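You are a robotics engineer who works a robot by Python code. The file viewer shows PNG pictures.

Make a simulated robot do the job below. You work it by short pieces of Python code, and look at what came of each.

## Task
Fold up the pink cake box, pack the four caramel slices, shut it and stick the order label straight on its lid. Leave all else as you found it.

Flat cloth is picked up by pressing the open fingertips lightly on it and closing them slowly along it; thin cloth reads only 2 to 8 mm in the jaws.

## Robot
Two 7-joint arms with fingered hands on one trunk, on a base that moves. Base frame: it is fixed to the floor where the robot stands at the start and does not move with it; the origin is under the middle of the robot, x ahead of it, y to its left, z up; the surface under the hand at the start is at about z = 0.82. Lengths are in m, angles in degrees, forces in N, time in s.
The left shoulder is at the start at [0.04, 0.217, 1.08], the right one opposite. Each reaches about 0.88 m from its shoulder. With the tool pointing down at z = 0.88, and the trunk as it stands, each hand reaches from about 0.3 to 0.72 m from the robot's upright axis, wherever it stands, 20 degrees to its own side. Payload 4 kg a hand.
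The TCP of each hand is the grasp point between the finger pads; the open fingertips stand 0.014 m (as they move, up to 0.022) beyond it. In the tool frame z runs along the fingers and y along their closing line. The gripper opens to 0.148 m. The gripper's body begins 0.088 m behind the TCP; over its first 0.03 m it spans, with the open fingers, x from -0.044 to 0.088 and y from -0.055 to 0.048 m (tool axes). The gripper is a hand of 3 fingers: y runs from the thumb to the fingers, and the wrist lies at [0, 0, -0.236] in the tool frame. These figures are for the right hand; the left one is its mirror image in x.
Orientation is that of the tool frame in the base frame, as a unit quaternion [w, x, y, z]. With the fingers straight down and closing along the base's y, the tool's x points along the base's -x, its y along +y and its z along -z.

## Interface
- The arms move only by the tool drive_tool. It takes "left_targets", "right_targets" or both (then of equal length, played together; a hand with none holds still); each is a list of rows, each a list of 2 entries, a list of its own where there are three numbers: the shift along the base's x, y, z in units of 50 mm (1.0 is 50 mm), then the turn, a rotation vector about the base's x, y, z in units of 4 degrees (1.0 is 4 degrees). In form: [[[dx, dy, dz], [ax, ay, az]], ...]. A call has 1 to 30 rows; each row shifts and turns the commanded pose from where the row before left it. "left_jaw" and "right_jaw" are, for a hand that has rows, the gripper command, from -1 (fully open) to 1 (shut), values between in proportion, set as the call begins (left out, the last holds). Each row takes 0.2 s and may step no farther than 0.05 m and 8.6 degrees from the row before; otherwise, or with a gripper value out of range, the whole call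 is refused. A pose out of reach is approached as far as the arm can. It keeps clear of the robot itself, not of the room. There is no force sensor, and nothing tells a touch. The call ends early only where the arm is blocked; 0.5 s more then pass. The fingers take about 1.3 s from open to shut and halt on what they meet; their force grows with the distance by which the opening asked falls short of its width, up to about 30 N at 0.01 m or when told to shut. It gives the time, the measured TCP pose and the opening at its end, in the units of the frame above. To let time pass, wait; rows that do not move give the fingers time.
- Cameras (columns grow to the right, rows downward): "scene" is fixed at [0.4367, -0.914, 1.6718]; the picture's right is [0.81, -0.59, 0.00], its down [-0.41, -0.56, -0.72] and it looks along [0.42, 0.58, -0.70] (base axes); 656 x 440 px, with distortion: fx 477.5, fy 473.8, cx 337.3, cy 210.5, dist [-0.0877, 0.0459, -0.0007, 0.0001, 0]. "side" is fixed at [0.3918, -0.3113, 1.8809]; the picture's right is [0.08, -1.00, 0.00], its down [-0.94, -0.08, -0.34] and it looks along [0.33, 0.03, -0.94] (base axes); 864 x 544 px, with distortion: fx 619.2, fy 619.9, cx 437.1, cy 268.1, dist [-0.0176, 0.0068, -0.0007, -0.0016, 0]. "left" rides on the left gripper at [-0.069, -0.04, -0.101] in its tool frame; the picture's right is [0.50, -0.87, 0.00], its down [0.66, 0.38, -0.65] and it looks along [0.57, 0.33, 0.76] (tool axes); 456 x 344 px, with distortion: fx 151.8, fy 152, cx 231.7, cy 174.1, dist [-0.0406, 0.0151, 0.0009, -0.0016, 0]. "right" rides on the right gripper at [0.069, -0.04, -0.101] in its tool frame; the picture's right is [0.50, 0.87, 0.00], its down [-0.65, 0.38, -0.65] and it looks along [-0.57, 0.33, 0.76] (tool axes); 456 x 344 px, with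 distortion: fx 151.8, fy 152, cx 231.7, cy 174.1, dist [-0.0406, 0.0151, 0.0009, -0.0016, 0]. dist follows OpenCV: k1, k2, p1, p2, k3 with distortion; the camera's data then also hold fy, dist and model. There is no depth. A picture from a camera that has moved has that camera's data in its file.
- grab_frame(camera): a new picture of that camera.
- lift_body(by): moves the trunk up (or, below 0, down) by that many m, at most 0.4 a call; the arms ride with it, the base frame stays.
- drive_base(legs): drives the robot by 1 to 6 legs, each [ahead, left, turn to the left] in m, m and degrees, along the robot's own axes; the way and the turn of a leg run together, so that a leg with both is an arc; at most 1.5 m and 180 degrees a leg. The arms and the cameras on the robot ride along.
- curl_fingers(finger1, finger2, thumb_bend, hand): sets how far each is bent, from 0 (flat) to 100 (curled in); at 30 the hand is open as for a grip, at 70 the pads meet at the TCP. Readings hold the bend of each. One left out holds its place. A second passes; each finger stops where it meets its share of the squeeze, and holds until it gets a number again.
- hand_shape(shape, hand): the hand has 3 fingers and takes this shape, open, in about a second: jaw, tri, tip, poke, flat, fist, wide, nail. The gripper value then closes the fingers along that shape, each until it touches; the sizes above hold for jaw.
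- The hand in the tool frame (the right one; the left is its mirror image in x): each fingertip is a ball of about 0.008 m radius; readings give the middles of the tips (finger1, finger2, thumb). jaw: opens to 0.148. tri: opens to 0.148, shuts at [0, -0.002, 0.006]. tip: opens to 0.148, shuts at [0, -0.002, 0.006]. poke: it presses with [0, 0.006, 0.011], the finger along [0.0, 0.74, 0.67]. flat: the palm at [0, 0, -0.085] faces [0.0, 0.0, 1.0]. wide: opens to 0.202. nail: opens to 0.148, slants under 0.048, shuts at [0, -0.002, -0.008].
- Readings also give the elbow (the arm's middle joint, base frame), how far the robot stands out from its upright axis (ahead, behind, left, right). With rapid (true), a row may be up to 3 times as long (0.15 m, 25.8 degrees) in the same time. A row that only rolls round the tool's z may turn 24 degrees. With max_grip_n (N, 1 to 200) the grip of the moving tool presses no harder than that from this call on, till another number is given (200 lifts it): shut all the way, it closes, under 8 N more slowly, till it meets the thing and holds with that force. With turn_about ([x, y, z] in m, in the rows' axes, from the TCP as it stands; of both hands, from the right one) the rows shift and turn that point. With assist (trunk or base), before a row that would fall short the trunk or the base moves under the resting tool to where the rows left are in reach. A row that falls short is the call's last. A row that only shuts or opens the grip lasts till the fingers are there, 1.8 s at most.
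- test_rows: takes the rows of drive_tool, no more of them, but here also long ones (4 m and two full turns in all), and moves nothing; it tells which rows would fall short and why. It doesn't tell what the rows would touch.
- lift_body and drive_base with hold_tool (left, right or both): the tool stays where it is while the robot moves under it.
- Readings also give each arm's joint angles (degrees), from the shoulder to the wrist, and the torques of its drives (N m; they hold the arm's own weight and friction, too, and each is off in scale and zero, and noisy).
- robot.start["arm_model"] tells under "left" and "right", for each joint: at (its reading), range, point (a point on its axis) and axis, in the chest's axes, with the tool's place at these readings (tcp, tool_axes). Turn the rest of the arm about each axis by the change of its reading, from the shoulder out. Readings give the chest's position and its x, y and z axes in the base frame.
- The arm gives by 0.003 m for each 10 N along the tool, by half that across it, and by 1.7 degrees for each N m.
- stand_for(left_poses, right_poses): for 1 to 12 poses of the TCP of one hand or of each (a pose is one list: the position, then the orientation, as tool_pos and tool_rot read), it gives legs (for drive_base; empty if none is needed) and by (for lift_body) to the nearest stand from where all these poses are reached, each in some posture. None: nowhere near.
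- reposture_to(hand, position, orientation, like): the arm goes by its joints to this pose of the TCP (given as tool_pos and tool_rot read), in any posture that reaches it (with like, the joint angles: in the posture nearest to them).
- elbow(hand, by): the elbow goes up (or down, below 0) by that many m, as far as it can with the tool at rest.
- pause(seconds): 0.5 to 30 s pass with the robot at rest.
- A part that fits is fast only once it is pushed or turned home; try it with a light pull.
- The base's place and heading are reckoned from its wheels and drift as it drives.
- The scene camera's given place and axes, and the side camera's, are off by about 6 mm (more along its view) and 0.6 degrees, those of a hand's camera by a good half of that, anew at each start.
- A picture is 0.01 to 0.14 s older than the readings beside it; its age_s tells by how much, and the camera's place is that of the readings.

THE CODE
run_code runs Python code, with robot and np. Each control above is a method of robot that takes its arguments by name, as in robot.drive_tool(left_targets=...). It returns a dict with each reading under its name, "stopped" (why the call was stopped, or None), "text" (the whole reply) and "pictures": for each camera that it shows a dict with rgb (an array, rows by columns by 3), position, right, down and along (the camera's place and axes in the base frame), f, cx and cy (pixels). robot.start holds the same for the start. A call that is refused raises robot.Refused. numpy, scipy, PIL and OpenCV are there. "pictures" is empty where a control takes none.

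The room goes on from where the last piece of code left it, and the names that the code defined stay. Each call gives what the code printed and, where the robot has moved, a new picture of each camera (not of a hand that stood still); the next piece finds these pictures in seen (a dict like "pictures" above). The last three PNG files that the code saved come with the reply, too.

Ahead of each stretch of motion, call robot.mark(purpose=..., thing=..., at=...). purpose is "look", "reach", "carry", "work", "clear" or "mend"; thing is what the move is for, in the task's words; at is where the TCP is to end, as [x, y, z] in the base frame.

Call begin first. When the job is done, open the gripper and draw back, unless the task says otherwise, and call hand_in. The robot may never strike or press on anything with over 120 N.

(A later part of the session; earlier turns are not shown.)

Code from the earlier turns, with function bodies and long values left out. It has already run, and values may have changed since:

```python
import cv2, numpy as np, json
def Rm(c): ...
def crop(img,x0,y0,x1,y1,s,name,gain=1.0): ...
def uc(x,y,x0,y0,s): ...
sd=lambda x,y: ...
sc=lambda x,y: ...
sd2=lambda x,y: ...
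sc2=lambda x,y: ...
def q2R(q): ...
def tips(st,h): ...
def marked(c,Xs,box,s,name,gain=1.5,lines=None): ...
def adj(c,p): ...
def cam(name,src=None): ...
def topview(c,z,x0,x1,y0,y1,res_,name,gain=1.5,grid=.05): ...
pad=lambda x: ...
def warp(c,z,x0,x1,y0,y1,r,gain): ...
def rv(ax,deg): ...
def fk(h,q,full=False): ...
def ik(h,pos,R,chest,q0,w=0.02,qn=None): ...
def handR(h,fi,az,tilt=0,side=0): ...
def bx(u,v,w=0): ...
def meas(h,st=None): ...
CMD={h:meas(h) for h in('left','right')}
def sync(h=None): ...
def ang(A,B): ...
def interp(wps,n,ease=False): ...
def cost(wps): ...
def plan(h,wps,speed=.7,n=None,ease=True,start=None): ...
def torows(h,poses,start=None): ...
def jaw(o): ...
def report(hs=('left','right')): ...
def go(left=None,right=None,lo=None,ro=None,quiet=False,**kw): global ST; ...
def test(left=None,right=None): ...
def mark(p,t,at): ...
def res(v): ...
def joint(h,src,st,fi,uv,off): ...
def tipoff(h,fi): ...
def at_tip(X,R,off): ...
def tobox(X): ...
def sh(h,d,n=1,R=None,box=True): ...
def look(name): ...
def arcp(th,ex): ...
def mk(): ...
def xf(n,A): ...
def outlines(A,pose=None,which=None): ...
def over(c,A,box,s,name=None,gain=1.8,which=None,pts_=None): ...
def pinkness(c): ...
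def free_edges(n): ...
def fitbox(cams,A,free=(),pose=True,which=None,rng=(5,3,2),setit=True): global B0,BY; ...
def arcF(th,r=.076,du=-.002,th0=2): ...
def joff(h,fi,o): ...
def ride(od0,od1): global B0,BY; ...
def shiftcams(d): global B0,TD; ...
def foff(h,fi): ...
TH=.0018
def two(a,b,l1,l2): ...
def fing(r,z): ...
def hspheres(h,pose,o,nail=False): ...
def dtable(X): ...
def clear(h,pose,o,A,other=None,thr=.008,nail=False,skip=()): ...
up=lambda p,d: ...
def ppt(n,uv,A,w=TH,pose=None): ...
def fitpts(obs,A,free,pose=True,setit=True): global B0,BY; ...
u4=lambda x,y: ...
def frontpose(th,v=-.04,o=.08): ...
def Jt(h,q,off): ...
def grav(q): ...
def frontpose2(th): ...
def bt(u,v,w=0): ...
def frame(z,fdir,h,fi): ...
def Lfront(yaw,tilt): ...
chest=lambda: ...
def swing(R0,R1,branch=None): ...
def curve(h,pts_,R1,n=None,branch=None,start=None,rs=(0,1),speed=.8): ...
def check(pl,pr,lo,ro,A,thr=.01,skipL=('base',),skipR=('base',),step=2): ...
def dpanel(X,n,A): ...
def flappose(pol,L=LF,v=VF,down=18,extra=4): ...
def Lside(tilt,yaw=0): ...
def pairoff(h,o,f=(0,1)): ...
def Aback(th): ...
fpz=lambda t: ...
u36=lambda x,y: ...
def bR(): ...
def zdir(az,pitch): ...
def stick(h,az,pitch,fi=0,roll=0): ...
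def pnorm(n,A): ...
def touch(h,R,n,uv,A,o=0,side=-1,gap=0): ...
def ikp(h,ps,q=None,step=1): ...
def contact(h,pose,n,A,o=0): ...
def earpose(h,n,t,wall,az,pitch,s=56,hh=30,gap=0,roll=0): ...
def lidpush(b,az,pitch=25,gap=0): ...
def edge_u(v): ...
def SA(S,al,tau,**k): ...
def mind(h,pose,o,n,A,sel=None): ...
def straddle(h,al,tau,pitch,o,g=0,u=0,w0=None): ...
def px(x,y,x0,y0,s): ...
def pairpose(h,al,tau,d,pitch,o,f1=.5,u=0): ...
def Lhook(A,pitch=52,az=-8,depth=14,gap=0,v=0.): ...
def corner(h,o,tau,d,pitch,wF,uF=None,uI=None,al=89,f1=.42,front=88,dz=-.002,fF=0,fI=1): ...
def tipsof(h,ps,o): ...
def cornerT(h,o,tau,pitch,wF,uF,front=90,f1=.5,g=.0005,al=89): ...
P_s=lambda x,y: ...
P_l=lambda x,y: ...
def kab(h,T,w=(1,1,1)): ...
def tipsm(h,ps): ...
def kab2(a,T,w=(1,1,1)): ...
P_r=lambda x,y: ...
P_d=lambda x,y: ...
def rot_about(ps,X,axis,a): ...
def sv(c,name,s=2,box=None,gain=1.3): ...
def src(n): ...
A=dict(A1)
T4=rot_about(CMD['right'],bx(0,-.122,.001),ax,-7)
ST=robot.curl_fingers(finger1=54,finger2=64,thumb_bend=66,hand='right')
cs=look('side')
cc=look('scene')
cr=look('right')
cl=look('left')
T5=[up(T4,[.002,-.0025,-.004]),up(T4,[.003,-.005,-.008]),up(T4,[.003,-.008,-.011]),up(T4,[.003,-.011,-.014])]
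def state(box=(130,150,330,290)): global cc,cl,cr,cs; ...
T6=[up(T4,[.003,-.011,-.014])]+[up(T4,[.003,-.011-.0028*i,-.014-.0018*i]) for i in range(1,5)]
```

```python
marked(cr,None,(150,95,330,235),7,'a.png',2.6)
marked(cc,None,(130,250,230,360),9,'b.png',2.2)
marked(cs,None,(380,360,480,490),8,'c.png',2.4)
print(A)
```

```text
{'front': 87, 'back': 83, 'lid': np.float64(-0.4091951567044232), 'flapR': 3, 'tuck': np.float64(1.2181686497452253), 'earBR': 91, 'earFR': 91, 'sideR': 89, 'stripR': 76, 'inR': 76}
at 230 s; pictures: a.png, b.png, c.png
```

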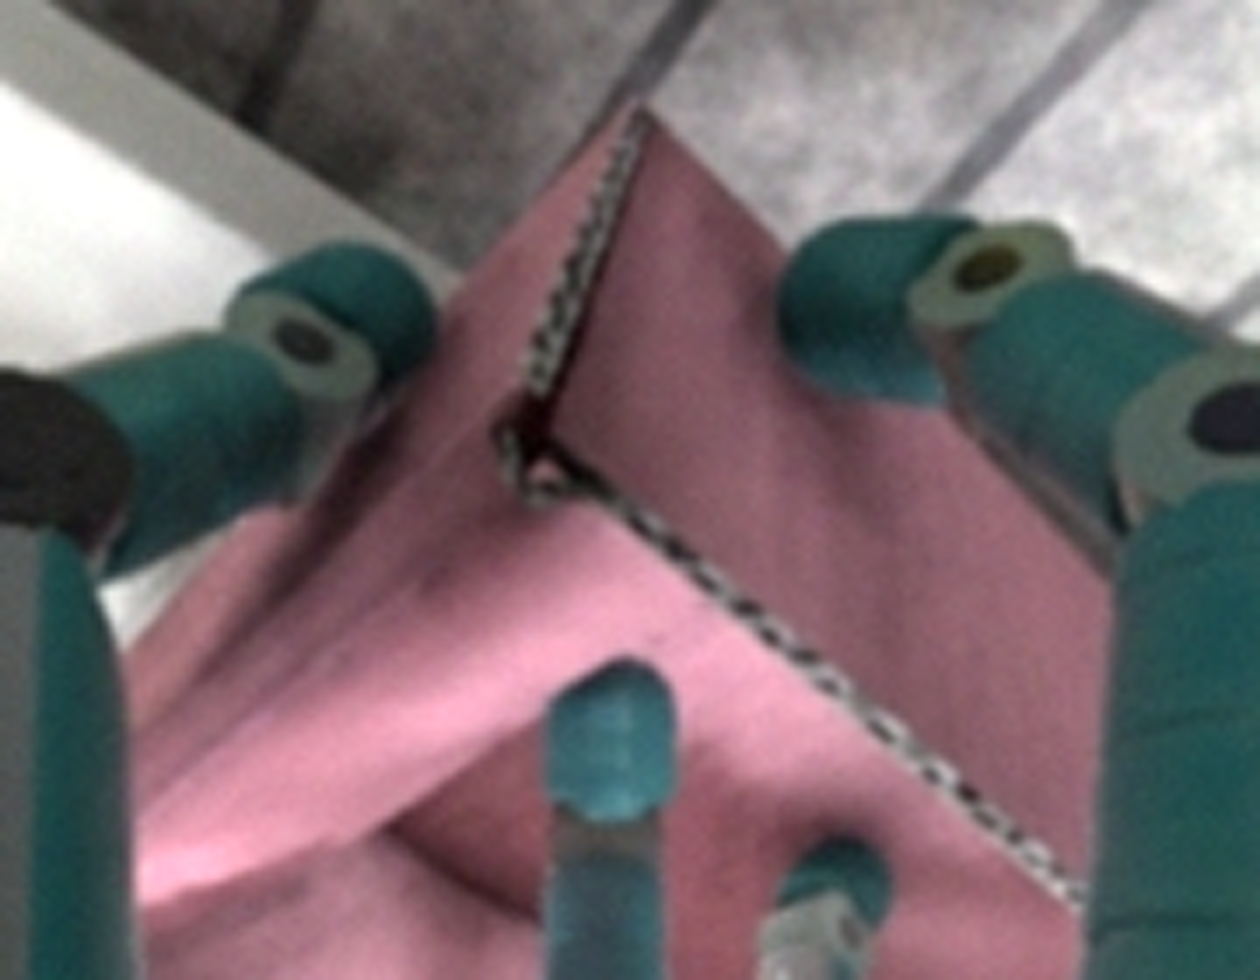

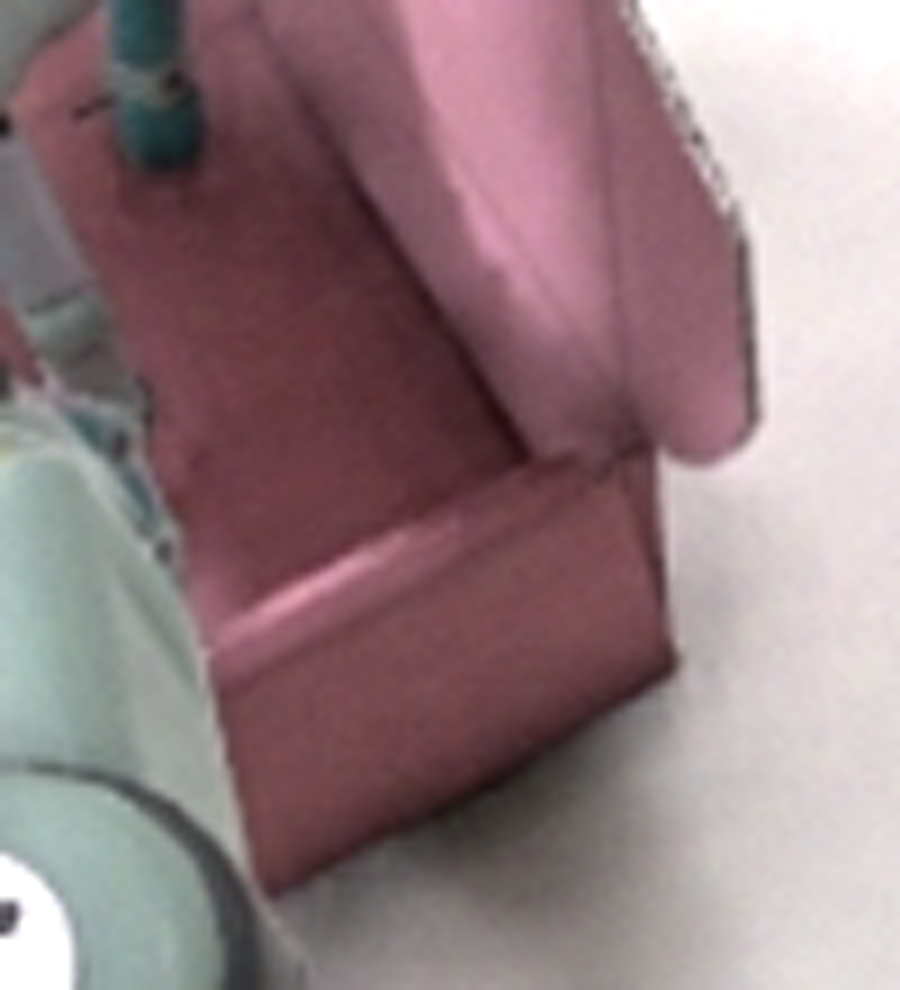

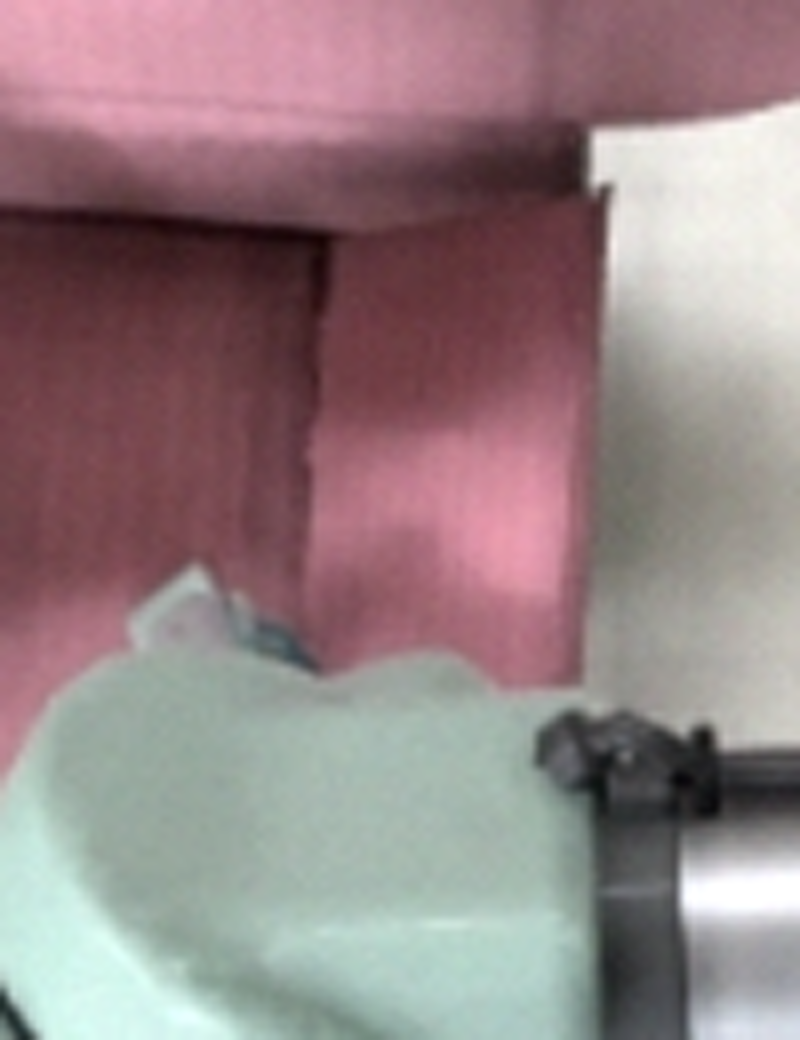

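```python
ST=robot.curl_fingers(finger1=49,hand='right'); report(['right'])
state()
A.update(sideR=87,stripR=50,inR=92,back=83,front=87)
over(cl,A,(130,150,330,290),5,'b.png',2)
marked(cr,None,(150,95,330,235),7,'a.png',2.6)
over(cr,A,(150,95,330,235),7,'c.png',2.6)
```

```text
right pos [ 0.4047 -0.3059  0.8601] err [-1.   5.8  7.9] ang 1.8 open 0.0508 bend [49.0, 49.0, 62.0] q [96.3, 26.7, -94.9, 119.5, -127.8, 115.2, 136.5] 
   tips [[0.0415, 0.0232, 0.006], [-0.0383, 0.0279, 0.0046], [-0.0003, -0.0293, 0.0087]] tq [9.09, 1.39, 0.52, -0.06, 0.38, 0.73, 0.27]
L [[-39.8, 88.2, 13.6], [1.0, 16.4, 12.8], [42.6, 88.4, 12.8]] [49.0, 48.0, 48.0]
R [[-96.4, -89.4, 29.7], [-19.4, -68.1, 34.0], [-44.9, -132.0, 37.0]] [49.0, 49.0, 62.0]
at 231 s; pictures: scene, right, side, b.png, a.png, c.png
```

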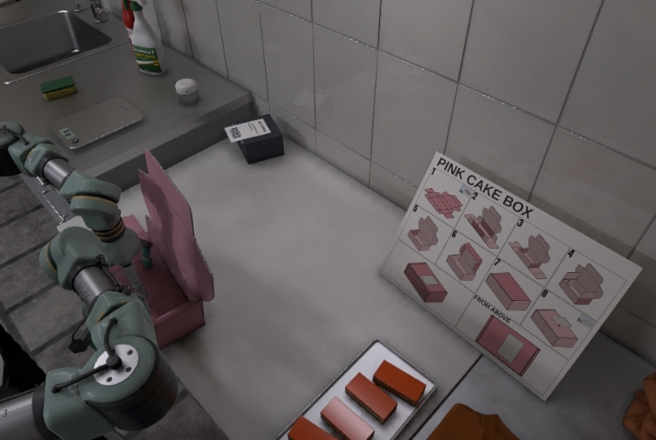

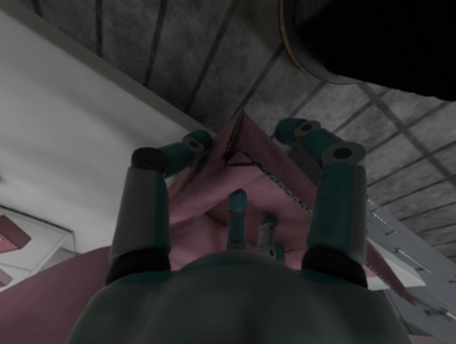

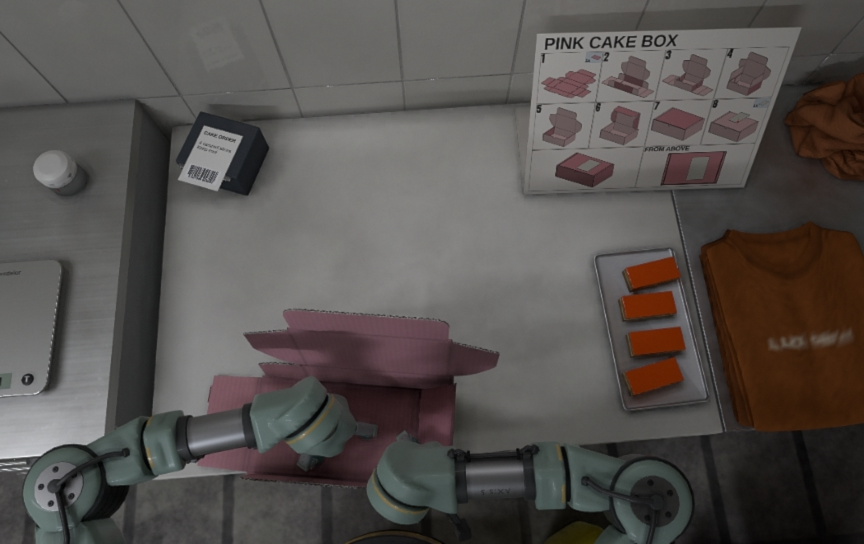

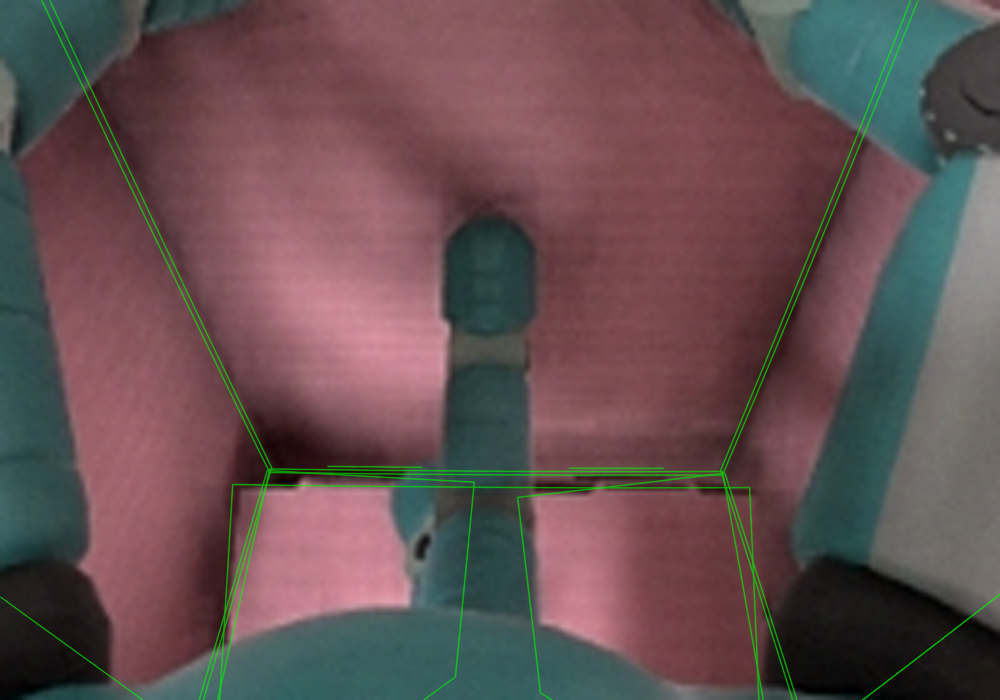

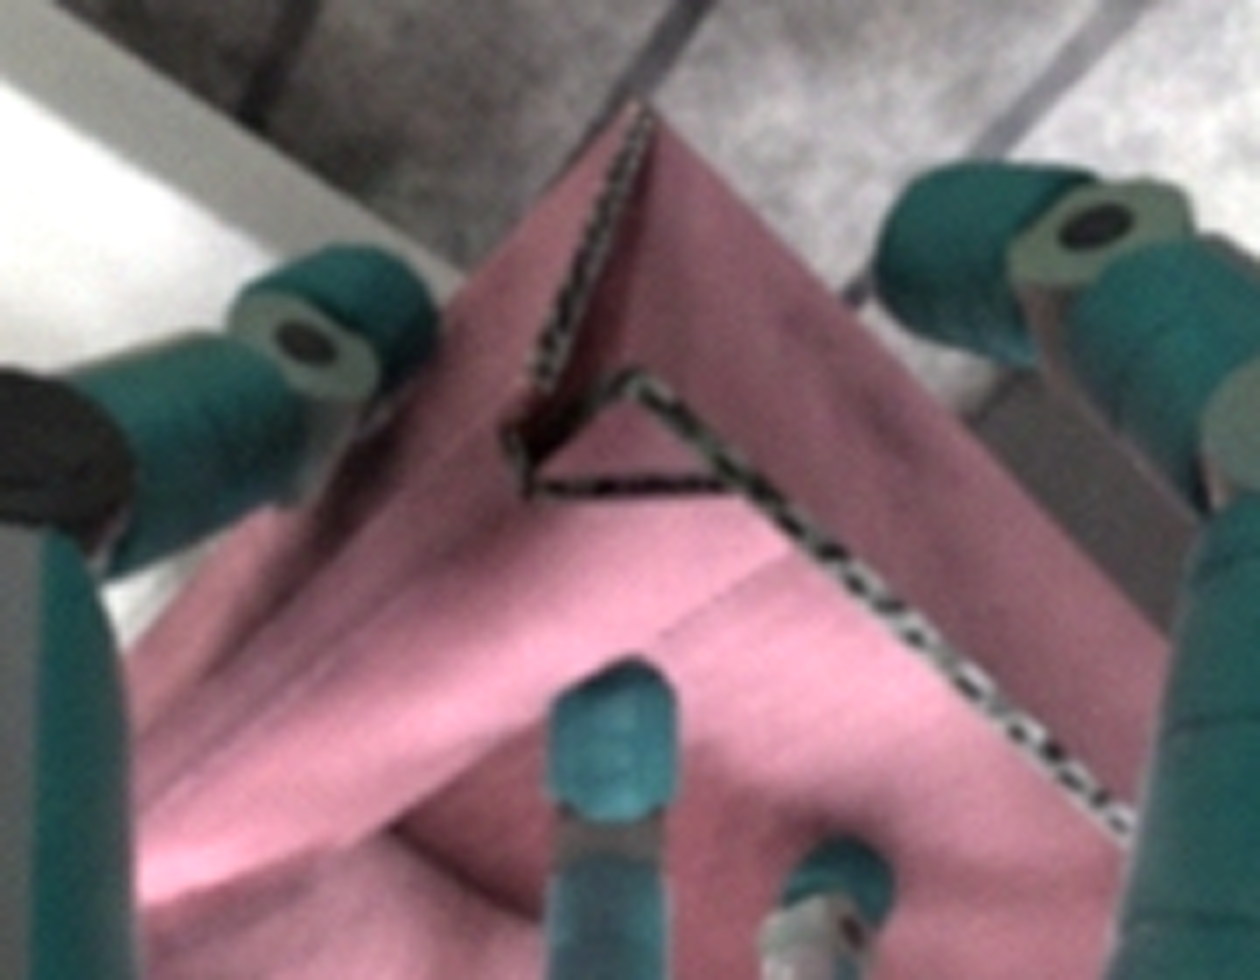

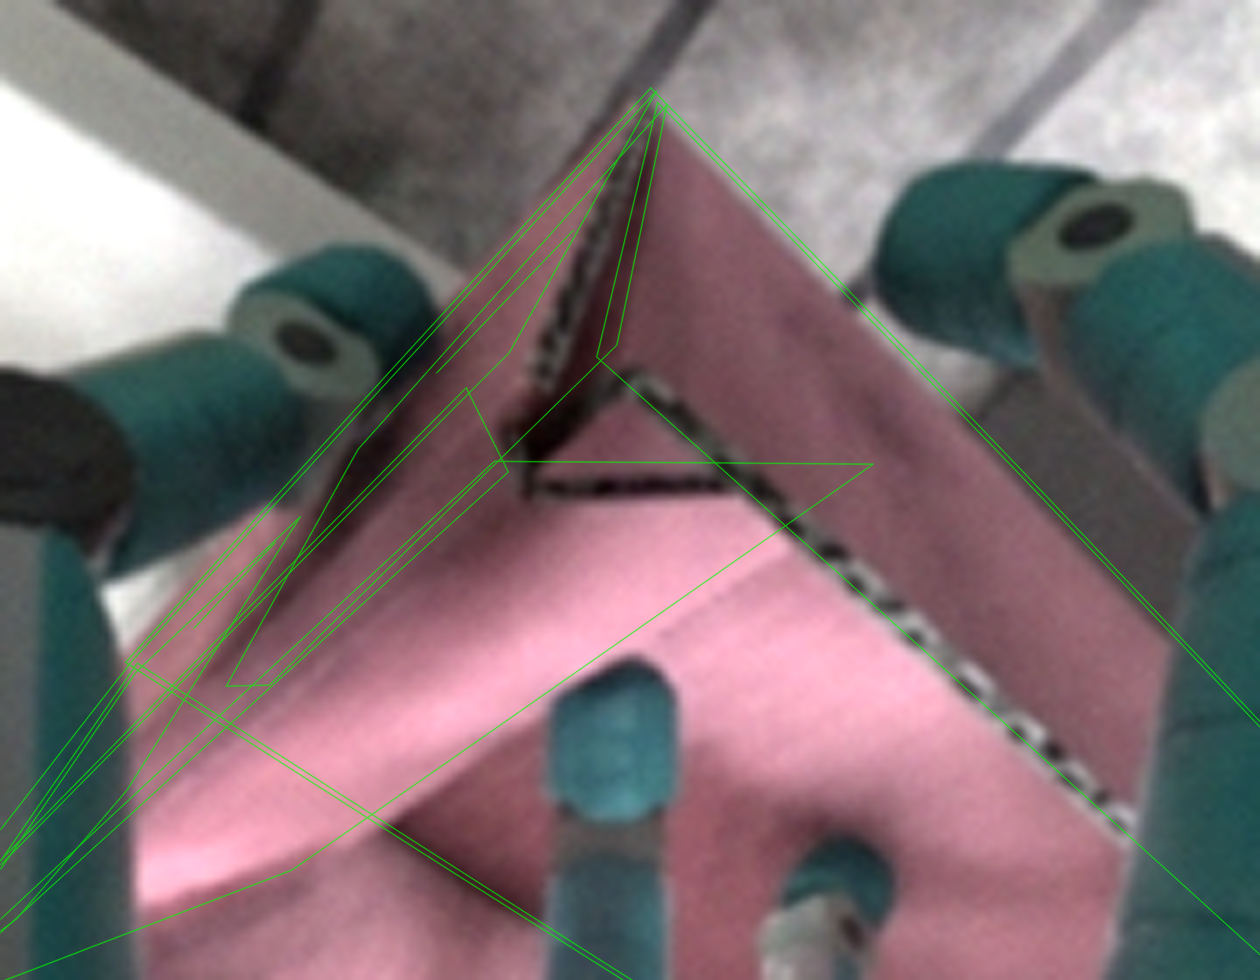

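```python
A.update(sideR=88.5,stripR=48,inR=93,back=83,front=87)
fitbox([cs,cc],A,['front','back','lid','tuck'],rng=(5,3,2))
def Rpin(A,pitch,sgn,az=0):
    N=pnorm('earBL',A); N=N*np.sign(N@bR()[:,0])   # points away (+u)
    ev=bR()[:,1]; ew=np.cross(N,ev)
    z=-np.cos(np.radians(pitch))*ev-np.sin(np.radians(pitch))*ew; y=sgn*N
    return np.c_[np.cross(y,z),y,z]
for sgn in (-1,1):
  for pitch in (25,35,45):
    R_=Rpin(A,pitch,sgn); X=ppt('earBL',[(128,134)],A,TH/2); G=(X-R_@[0,-.002,.006],R_)
    G0=(G[0]-R_[:,2]*.09,R_)
    q0=np.array(ST['left_joint angles']); 
    pl=curve('left',[bx(0,.10,.08),bx(.03,.20,.11),G0[0]],R_)+plan('left',[G],start=G0)
    r=ikp('left',pl)
    print(sgn,pitch,len(pl),r[-1],max(e for q,e in r)); print('   ',clear('left',G,.045,A,thr=.012),'||',clear('left',G,0,A,thr=.012))
print(robot.start['arm_model']['left'])
```

```text
fit 570 rms 0.69 [ 0.4558 -0.2036  0.7168 86.9061 82.5131 -1.0798  1.041 ] ['front', 'back', 'lid', 'tuck']
-1 25 14 (array([ 68.,  37., -66.,  64., -73.,  92., -11.]), np.float64(0.0)) 0.0002
    back:f1d 8 | lid:f1d 12 | earBL:f0d 8,f1d 8 | sideL:f0m 12 | flapL:f1d 11 | table:cam 4 || back:f0d 9,f1d 3,f2d 6 | earBL:f0p 9,f0m 4,f0d -3,f1m 4,f1d -3,f2d -3 | flapL:f1p 12,f1m 10 | table:cam 4
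-1 35 14 (array([ 73.,  37., -71.,  66., -80.,  92.,  -6.]), np.float64(0.0)) 0.0001
    back:f1d 8 | lid:f1d 11 | earBL:f0d 8,f1d 8 | flapL:f1d 11 || back:f0d 10,f1m 10,f1d 2,f2d 6 | earBL:f0p 9,f0m 4,f0d -3,f1m 4,f1d -3,f2d -3 | flapL:f1p 9,f1m 8,f1d 11
-1 45 15 (array([ 79.,  35., -76.,  68., -86.,  94.,  -1.]), np.float64(0.0)) 0.0001
    back:f1d 8 | lid:f1d 11 | earBL:f0d 8,f1d 9 | flapL:f1d 12,palm 3 || back:f0d 11,f1m 7,f1d 2,f2d 6 | earBL:f0p 9,f0m 4,f0d -3,f1m 4,f1d -3,f2d -3 | flapL:f1p 9,f1m 7,f1d 11,palm 3
1 25 28 (array([ 62.,  34., -52.,  62., -88., 100., 169.]), np.float64(0.0)) 0.0
    back:f0d 8 | lid:f0d 12 | earBL:f0d 8,f1d 8 | flapL:f0d 11 | table:f1p 11,f1m 7,f1d 10 || back:f0d 3,f1d 9,f2d 6 | earBL:f0m 4,f0d -3,f1p 9,f1m 4,f1d -3,f2d -3 | flapL:f0p 11,f0m 10
1 35 27 (array([  64.,   32.,  -49.,   65., -102.,  106.,  170.]), np.float64(0.011)) 0.011
    back:f0d 8 | lid:f0d 11 | earBL:f0d 8,f1d 8 | flapL:f0d 11 || back:f0m 10,f0d 2,f1d 10,f2d 6 | earBL:f0m 4,f0d -3,f1p 9,f1m 4,f1d -3,f2d -3 | flapL:f0p 8,f0m 8,f0d 11
1 45 27 (array([  64.,   26.,  -40.,   67., -125.,  121.,  170.]), np.float64(0.0055)) 0.0086
    back:f0d 8 | lid:f0d 11 | earBL:f0d 9,f1d 8 | flapL:f0p 11,f0d 12,palm 1 || back:f0m 7,f0d 2,f1d 11,f2d 6 | earBL:f0m 4,f0d -3,f1p 9,f1m 4,f1d -3,f2d -3 | flapL:f0p 8,f0m 7,f0d 11,palm 1
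{'at': [115.94, 27.69, -99.84, 81.36, -107.74, 118.02, -76.92], 'range': [[-66.0, 170.0], [-23.0, 147.0], [-147.0, 147.0], [2.0, 144.0], [-164.0, 164.0], [-164.0, 164.0], [-172.0, 172.0]], 'point': [[0.035, 0.1468, 0.0009], [0.035, 0.217, 0.0009], [0.1221, 0.2679, 0.0437], [0.3398, 0.3606, 0.1451], [0.4146, 0.3079, 0.1661], [0.5279, 0.1582, 0.1863], [0.5284, 0.1581, 0.1313]], 'axis': [[0.0, -1.0, 0.0004], [-0.4416, 0.0004, 0.8972], [-0.7944, -0.4649, -0.3908], [0.3638, 0.1509, -0.9192], [-0.6002, 0.7926, -0.1074], [0.1913, 0.8438, 0.5014], [-0.0083, 0.0004, 1.0]], 'slides': [False, False, False, False, False, False, False], 'tcp': [0.5299, 0.1581, -0.0493], 'tool_axes': [[-1.0, -0.0008, -0.0083], [-0.0007, 1.0, -0.0004], [0.0083, -0.0004, -1.0]]}
at 231 s; pictures: none, as the robot has not moved
```

```python
R_=Rpin(A,35,-1); X=ppt('earBL',[(128,134)],A,TH/2); G=(X-R_@[0,-.002,.006],R_); G0=(G[0]-R_[:,2]*.085+np.array([0,0,.004]),R_)
pl=[CMD['left']]*2+curve('left',[bx(0,.075,.05),bx(.0,.13,.095),bx(.03,.205,.11),G0[0]],R_,rs=(.15,.95),speed=.75)
pm,Rm_=meas('right'); Tr=(pm+np.array([.001,-.001,-.002]),Rm_)
pr=plan('right',[Tr],n=2,ease=False)
oR=[.08,.078,.044]
check(pl,pr,.08,oR,A,thr=.008,skipL=('base',),skipR=('base','front','sideR','inR','stripR','earFR','earBR'),step=1)
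print(len(pl),[q for q,e in ikp('left',pl)][::4])
```

```text
0 L[ table:f0m 7,f0d -10,f1m 7,f1d -10,f2m 7,f2d -10 ] R[  ]
2 L[ table:f0d 3,f1d 3,f2d 3 ] R[  ]
14 [array([  90.,   21.,  -94.,   99., -123.,  104.,   71.]), array([  92.,   26.,  -89.,  100., -117.,  103.,   65.]), array([ 88.,  46., -77.,  96., -97.,  98.,  32.]), array([ 80.,  43., -73.,  65., -81., 103., -10.])]
at 231 s; pictures: none, as the robot has not moved
```

```python
mark('mend','hold the back wall upright by its left ear',G[0])
go(pl,pr)
state()
fitbox([cs,cc],A,['front','back','lid','tuck'],rng=(5,3,2))
over(cl,A,(60,30,400,290),3.3,'b.png',1.6)
over(cr,A,(150,95,330,235),7,'c.png',2.6)
over(cs,A,(170,280,560,520),3.2,'a.png',1.5)
```

```text
left pos [0.5442 0.0056 0.923 ] err [-0.  -0.5 -0.5] ang 0.2 open 0.0799 bend [49.0, 48.0, 49.0] q [80.1, 40.9, -72.3, 59.7, -80.4, 105.0, -14.9] 
   tips [[-0.041, 0.0236, 0.0054], [0.0416, 0.0241, 0.0062], [-0.0001, -0.0479, 0.0056]] tq [17.71, 3.33, 5.69, 3.12, 0.95, 0.0, -0.01]
right pos [ 0.4047 -0.3052  0.8604] err [-1.   1.7  2.3] ang 0.8 open 0.0515 bend [49.0, 49.0, 61.0] q [96.4, 26.7, -94.5, 120.8, -128.3, 115.2, 137.5] 
   tips [[0.0415, 0.0232, 0.006], [-0.0385, 0.0261, 0.0062], [-0.0001, -0.0297, 0.0092]] tq [11.61, -0.58, 2.88, -0.08, 0.06, -0.01, 0.15]
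L [[62.8, 227.0, 70.7], [71.2, 179.2, 137.5], [138.1, 203.6, 94.4]] [49.0, 48.0, 49.0]
R [[-97.0, -88.2, 29.6], [-19.5, -68.4, 33.5], [-45.4, -131.0, 36.8]] [49.0, 49.0, 61.0]
fit 540 rms 0.78 [ 4.56400e-01 -2.03400e-01  2.67000e-02  8.78589e+01  8.17025e+01
 -6.69200e-01  1.42070e+00] ['front', 'back', 'lid', 'tuck']
at 235 s; pictures: scene, left, side, b.png, c.png, a.png
```

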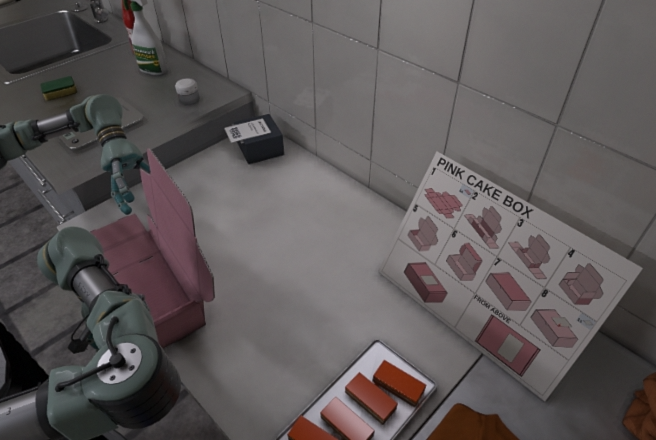

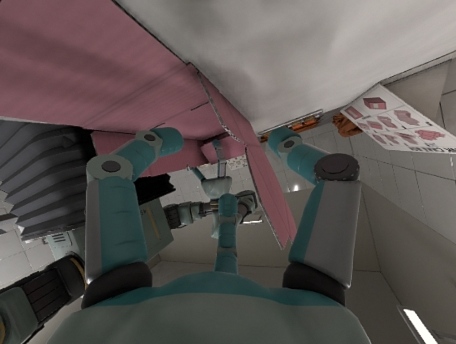

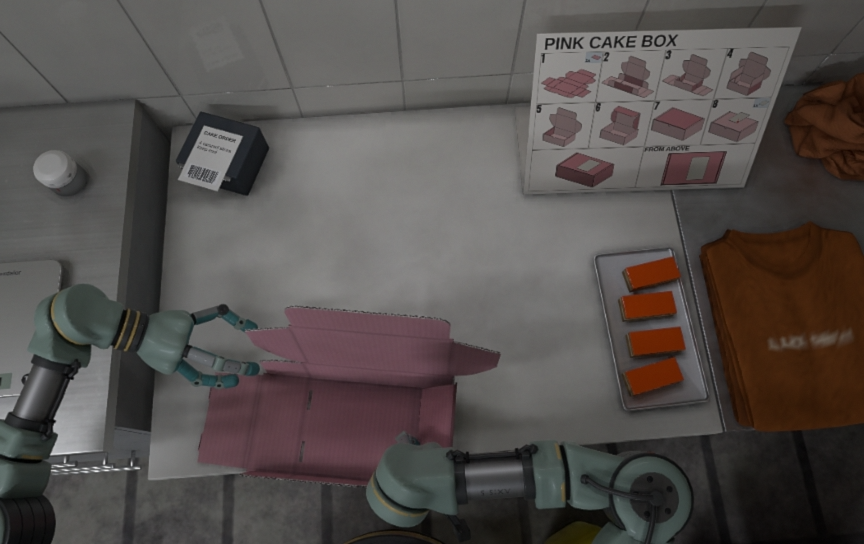

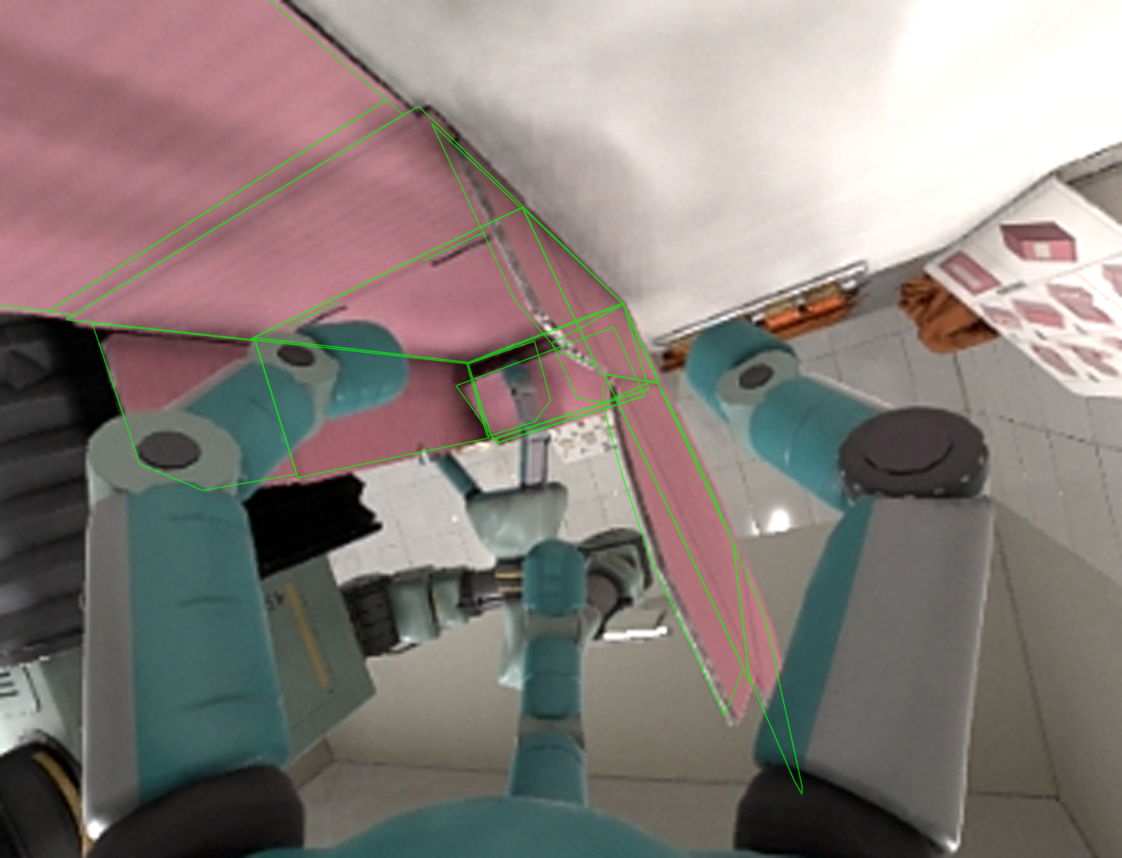

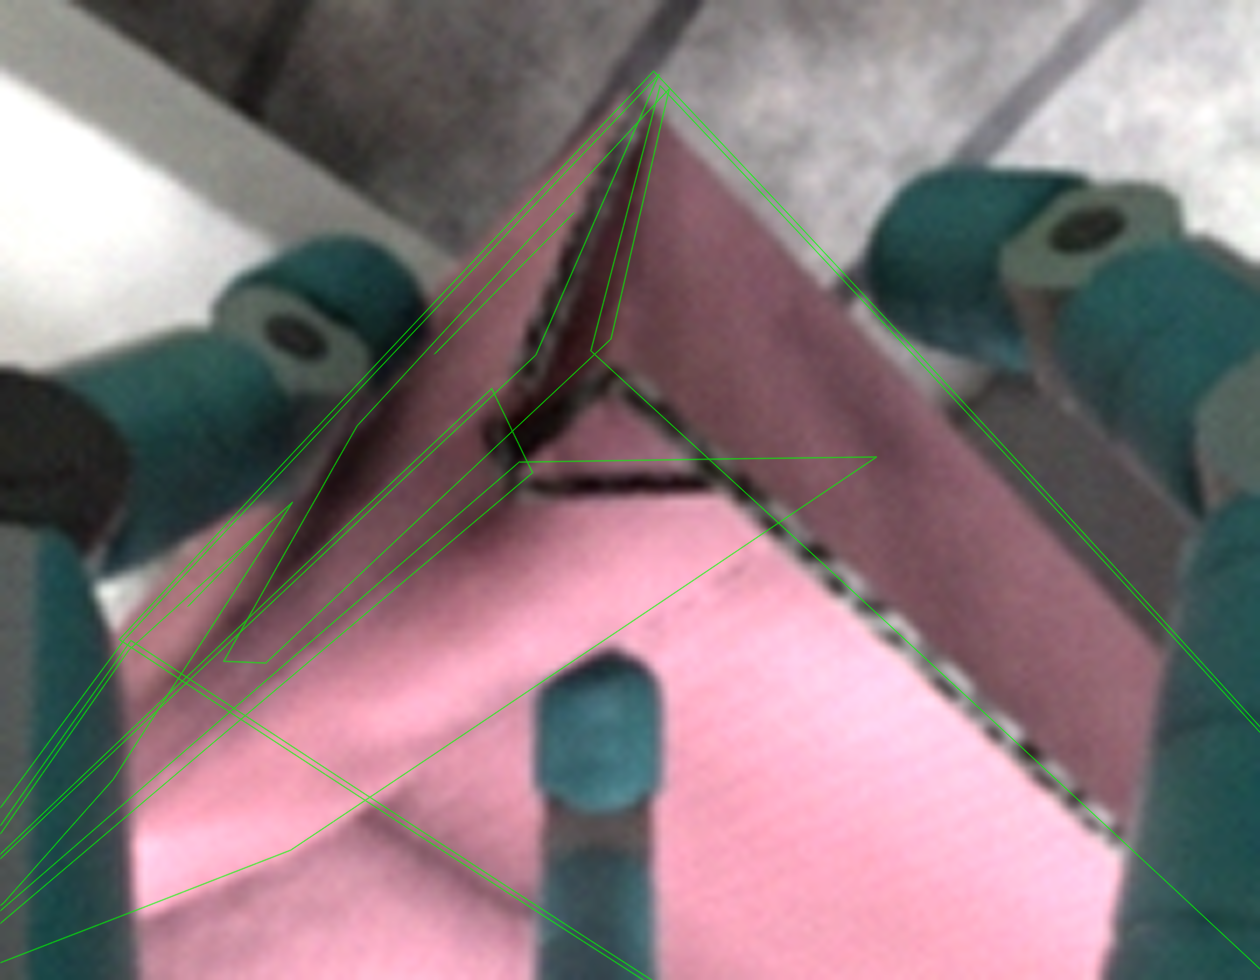

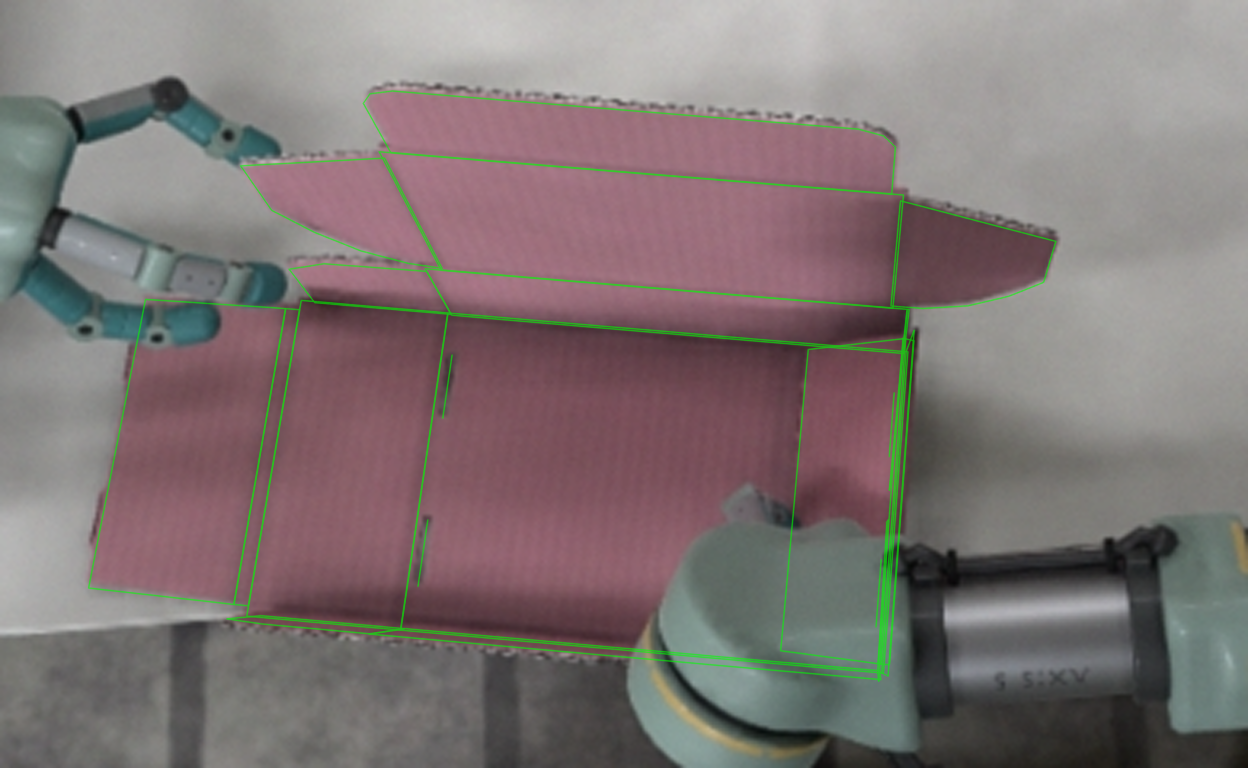

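```python
R_=Rpin(A,35,-1); X=ppt('earBL',[(128,133)],A,TH/2)+bR()[:,0]*.0015; G=(X-R_@[0,-.002,.006],R_)
pl=plan('left',[G],n=5)
check(pl,None,.05,oR,A,thr=.006,skipL=('base',),skipR=('base','front','sideR','inR','stripR','earFR','earBR'),step=1)
go(pl,None,lo=.05,quiet=True)
go([G],None,lo=0,max_grip_n=25)
state()
over(cl,A,(60,30,400,290),3.3,'b.png',1.6)
over(cs,A,(170,280,560,520),3.2,'a.png',1.5)
```

```text
left pos [ 0.5433 -0.0674  0.8717] err [ 0.  -2.   0.6] ang 0.4 open 0.0037 bend [69.0, 69.0, 68.0] q [73.6, 36.2, -70.5, 66.1, -79.9, 93.2, -5.5] 
   tips [[-0.0077, 0.005, 0.0073], [0.0076, 0.0056, 0.0058], [-0.0006, -0.0115, 0.0056]] tq [17.7, 2.7, 5.94, 2.68, 0.94, -0.12, -0.06]
L [[80.5, 134.3, 43.1], [81.9, 126.8, 56.4], [97.8, 131.7, 47.4]] [69.0, 69.0, 68.0]
R [[-96.4, -89.4, 29.5], [-18.8, -69.5, 34.2], [-44.3, -131.6, 36.7]] [49.0, 49.0, 61.0]
at 238 s; pictures: scene, left, side, b.png, a.png
```

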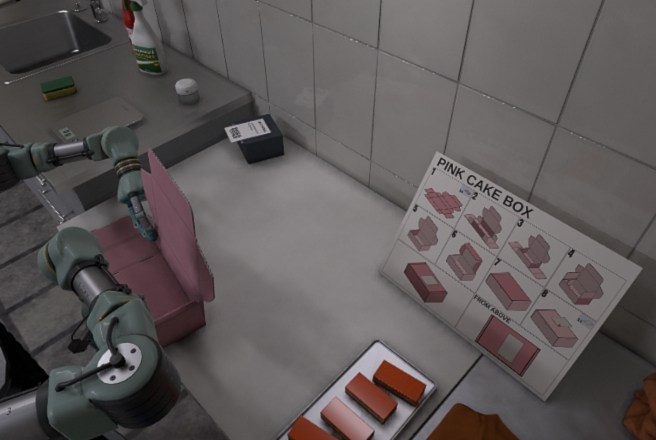

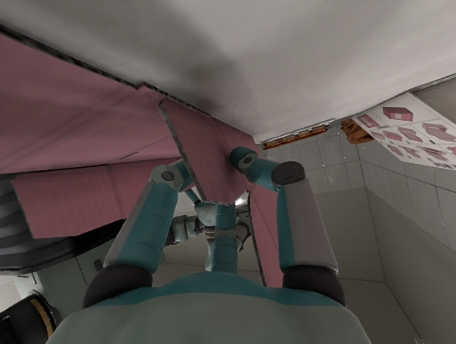

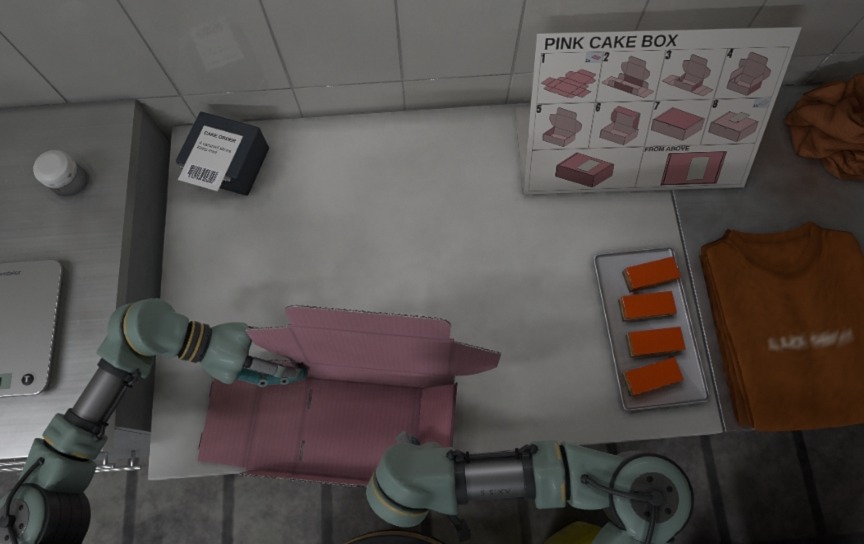

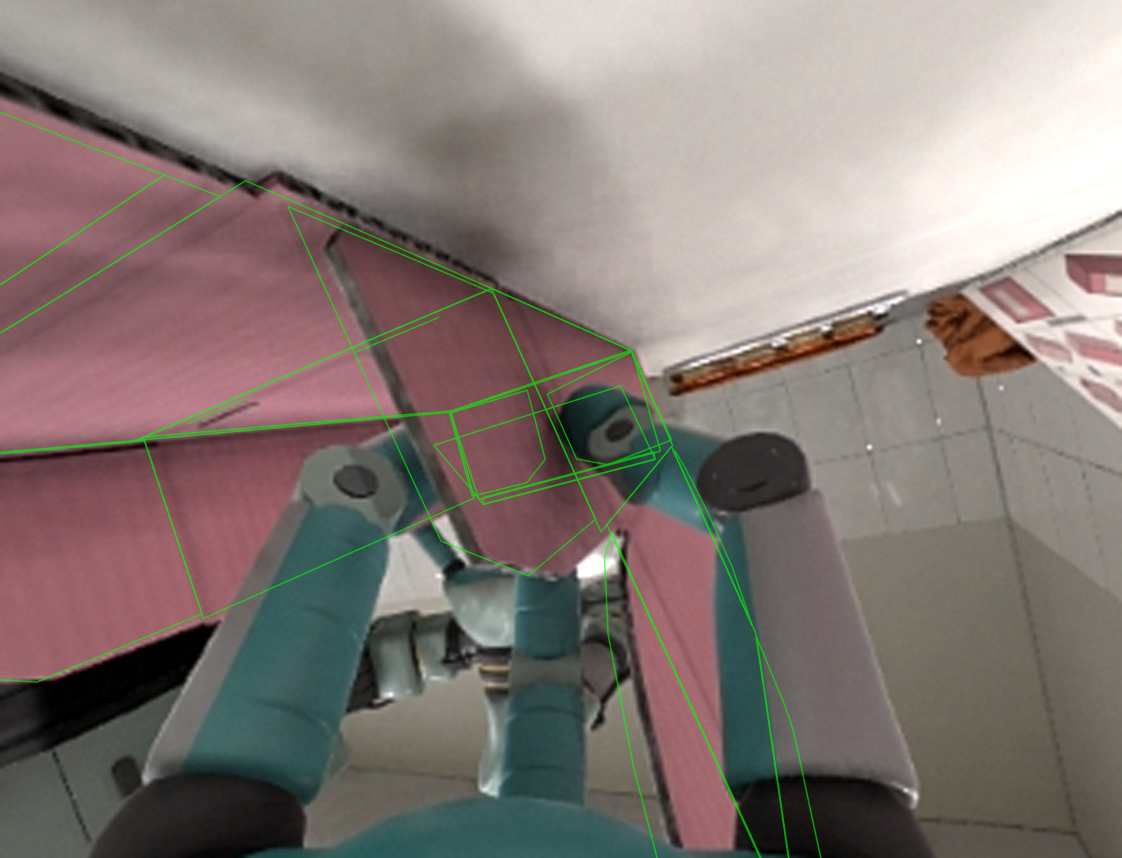

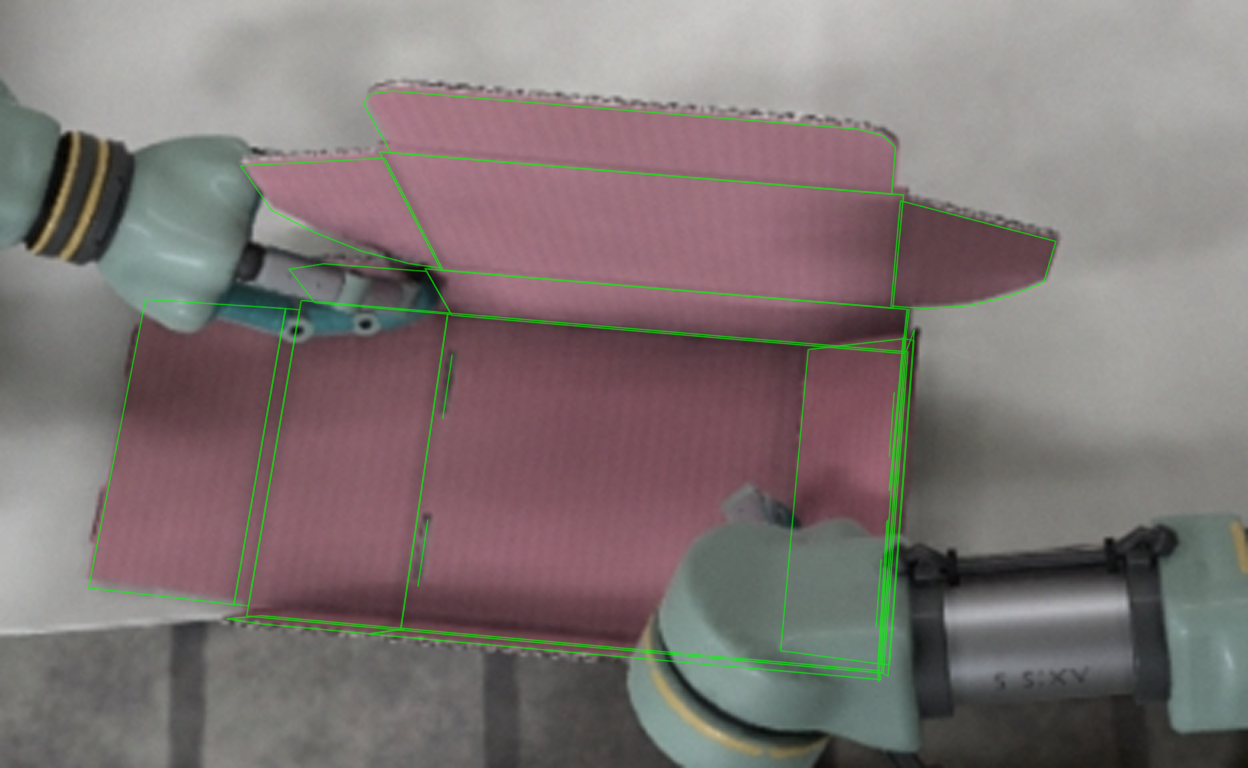

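```python
ST=robot.curl_fingers(finger2=46,hand='right'); report(['right'])
ev=bR()[:,1]
G1=rot_about(G,bx(.081,0,.001),ev,-8.5); G1=up(G1,[0,0,-.006])
print(tobox(G1[0]),ikp('left',[G1]))
mark('work','stand the back wall upright',G1[0])
go(plan('left',[G1],n=4),None)
state()
A.update(back=90)
fitbox([cs,cc],A,['front','back','lid','tuck'],rng=(6,3,2))
over(cl,A,(60,30,400,290),3.3,'b.png',1.6)
over(cr,A,(150,95,330,235),7,'c.png',2.6)
over(cs,A,(170,280,560,520),3.2,'a.png',1.5)
```

```text
right pos [ 0.4047 -0.3042  0.8576] err [-1.   2.7 -0.5] ang 0.3 open 0.052 bend [49.0, 42.0, 61.0] q [96.3, 26.4, -94.8, 120.4, -128.2, 115.4, 137.4] 
   tips [[0.0415, 0.0232, 0.006], [-0.051, 0.0323, 0.0049], [-0.0002, -0.0304, 0.0089]] tq [13.36, 0.11, 3.73, 0.56, 0.33, 0.43, 0.12]
[0.0793275  0.13791491 0.04640907] [(array([ 70.,  40., -68.,  74., -81.,  85.,  -6.]), np.float64(0.0))]
left pos [ 0.5403 -0.0672  0.8698] err [ 4.6 -1.8  4.4] ang 0.6 open 0.0046 bend [71.0, 71.0, 68.0] q [70.6, 40.0, -67.6, 74.7, -80.5, 84.8, -4.7] 
   tips [[-0.003, 0.0038, 0.0045], [0.0057, 0.0018, 0.005], [0.0006, -0.0108, 0.0042]] tq [12.73, 5.07, 3.62, 2.69, -0.44, 0.11, -0.13]
L [[80.2, 134.1, 45.8], [82.2, 128.8, 52.7], [94.8, 132.4, 48.9]] [71.0, 71.0, 68.0]
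R [[-96.8, -89.0, 27.3], [-8.8, -59.5, 31.3], [-44.6, -131.8, 34.6]] [49.0, 42.0, 61.0]
fit 298 rms 1.28 [ 0.4539 -0.2094 -0.2103 87.5975 83.2211 11.6658  1.4207] ['front', 'back', 'lid', 'tuck']
at 241 s; pictures: scene, left, side, b.png, c.png, a.png
```

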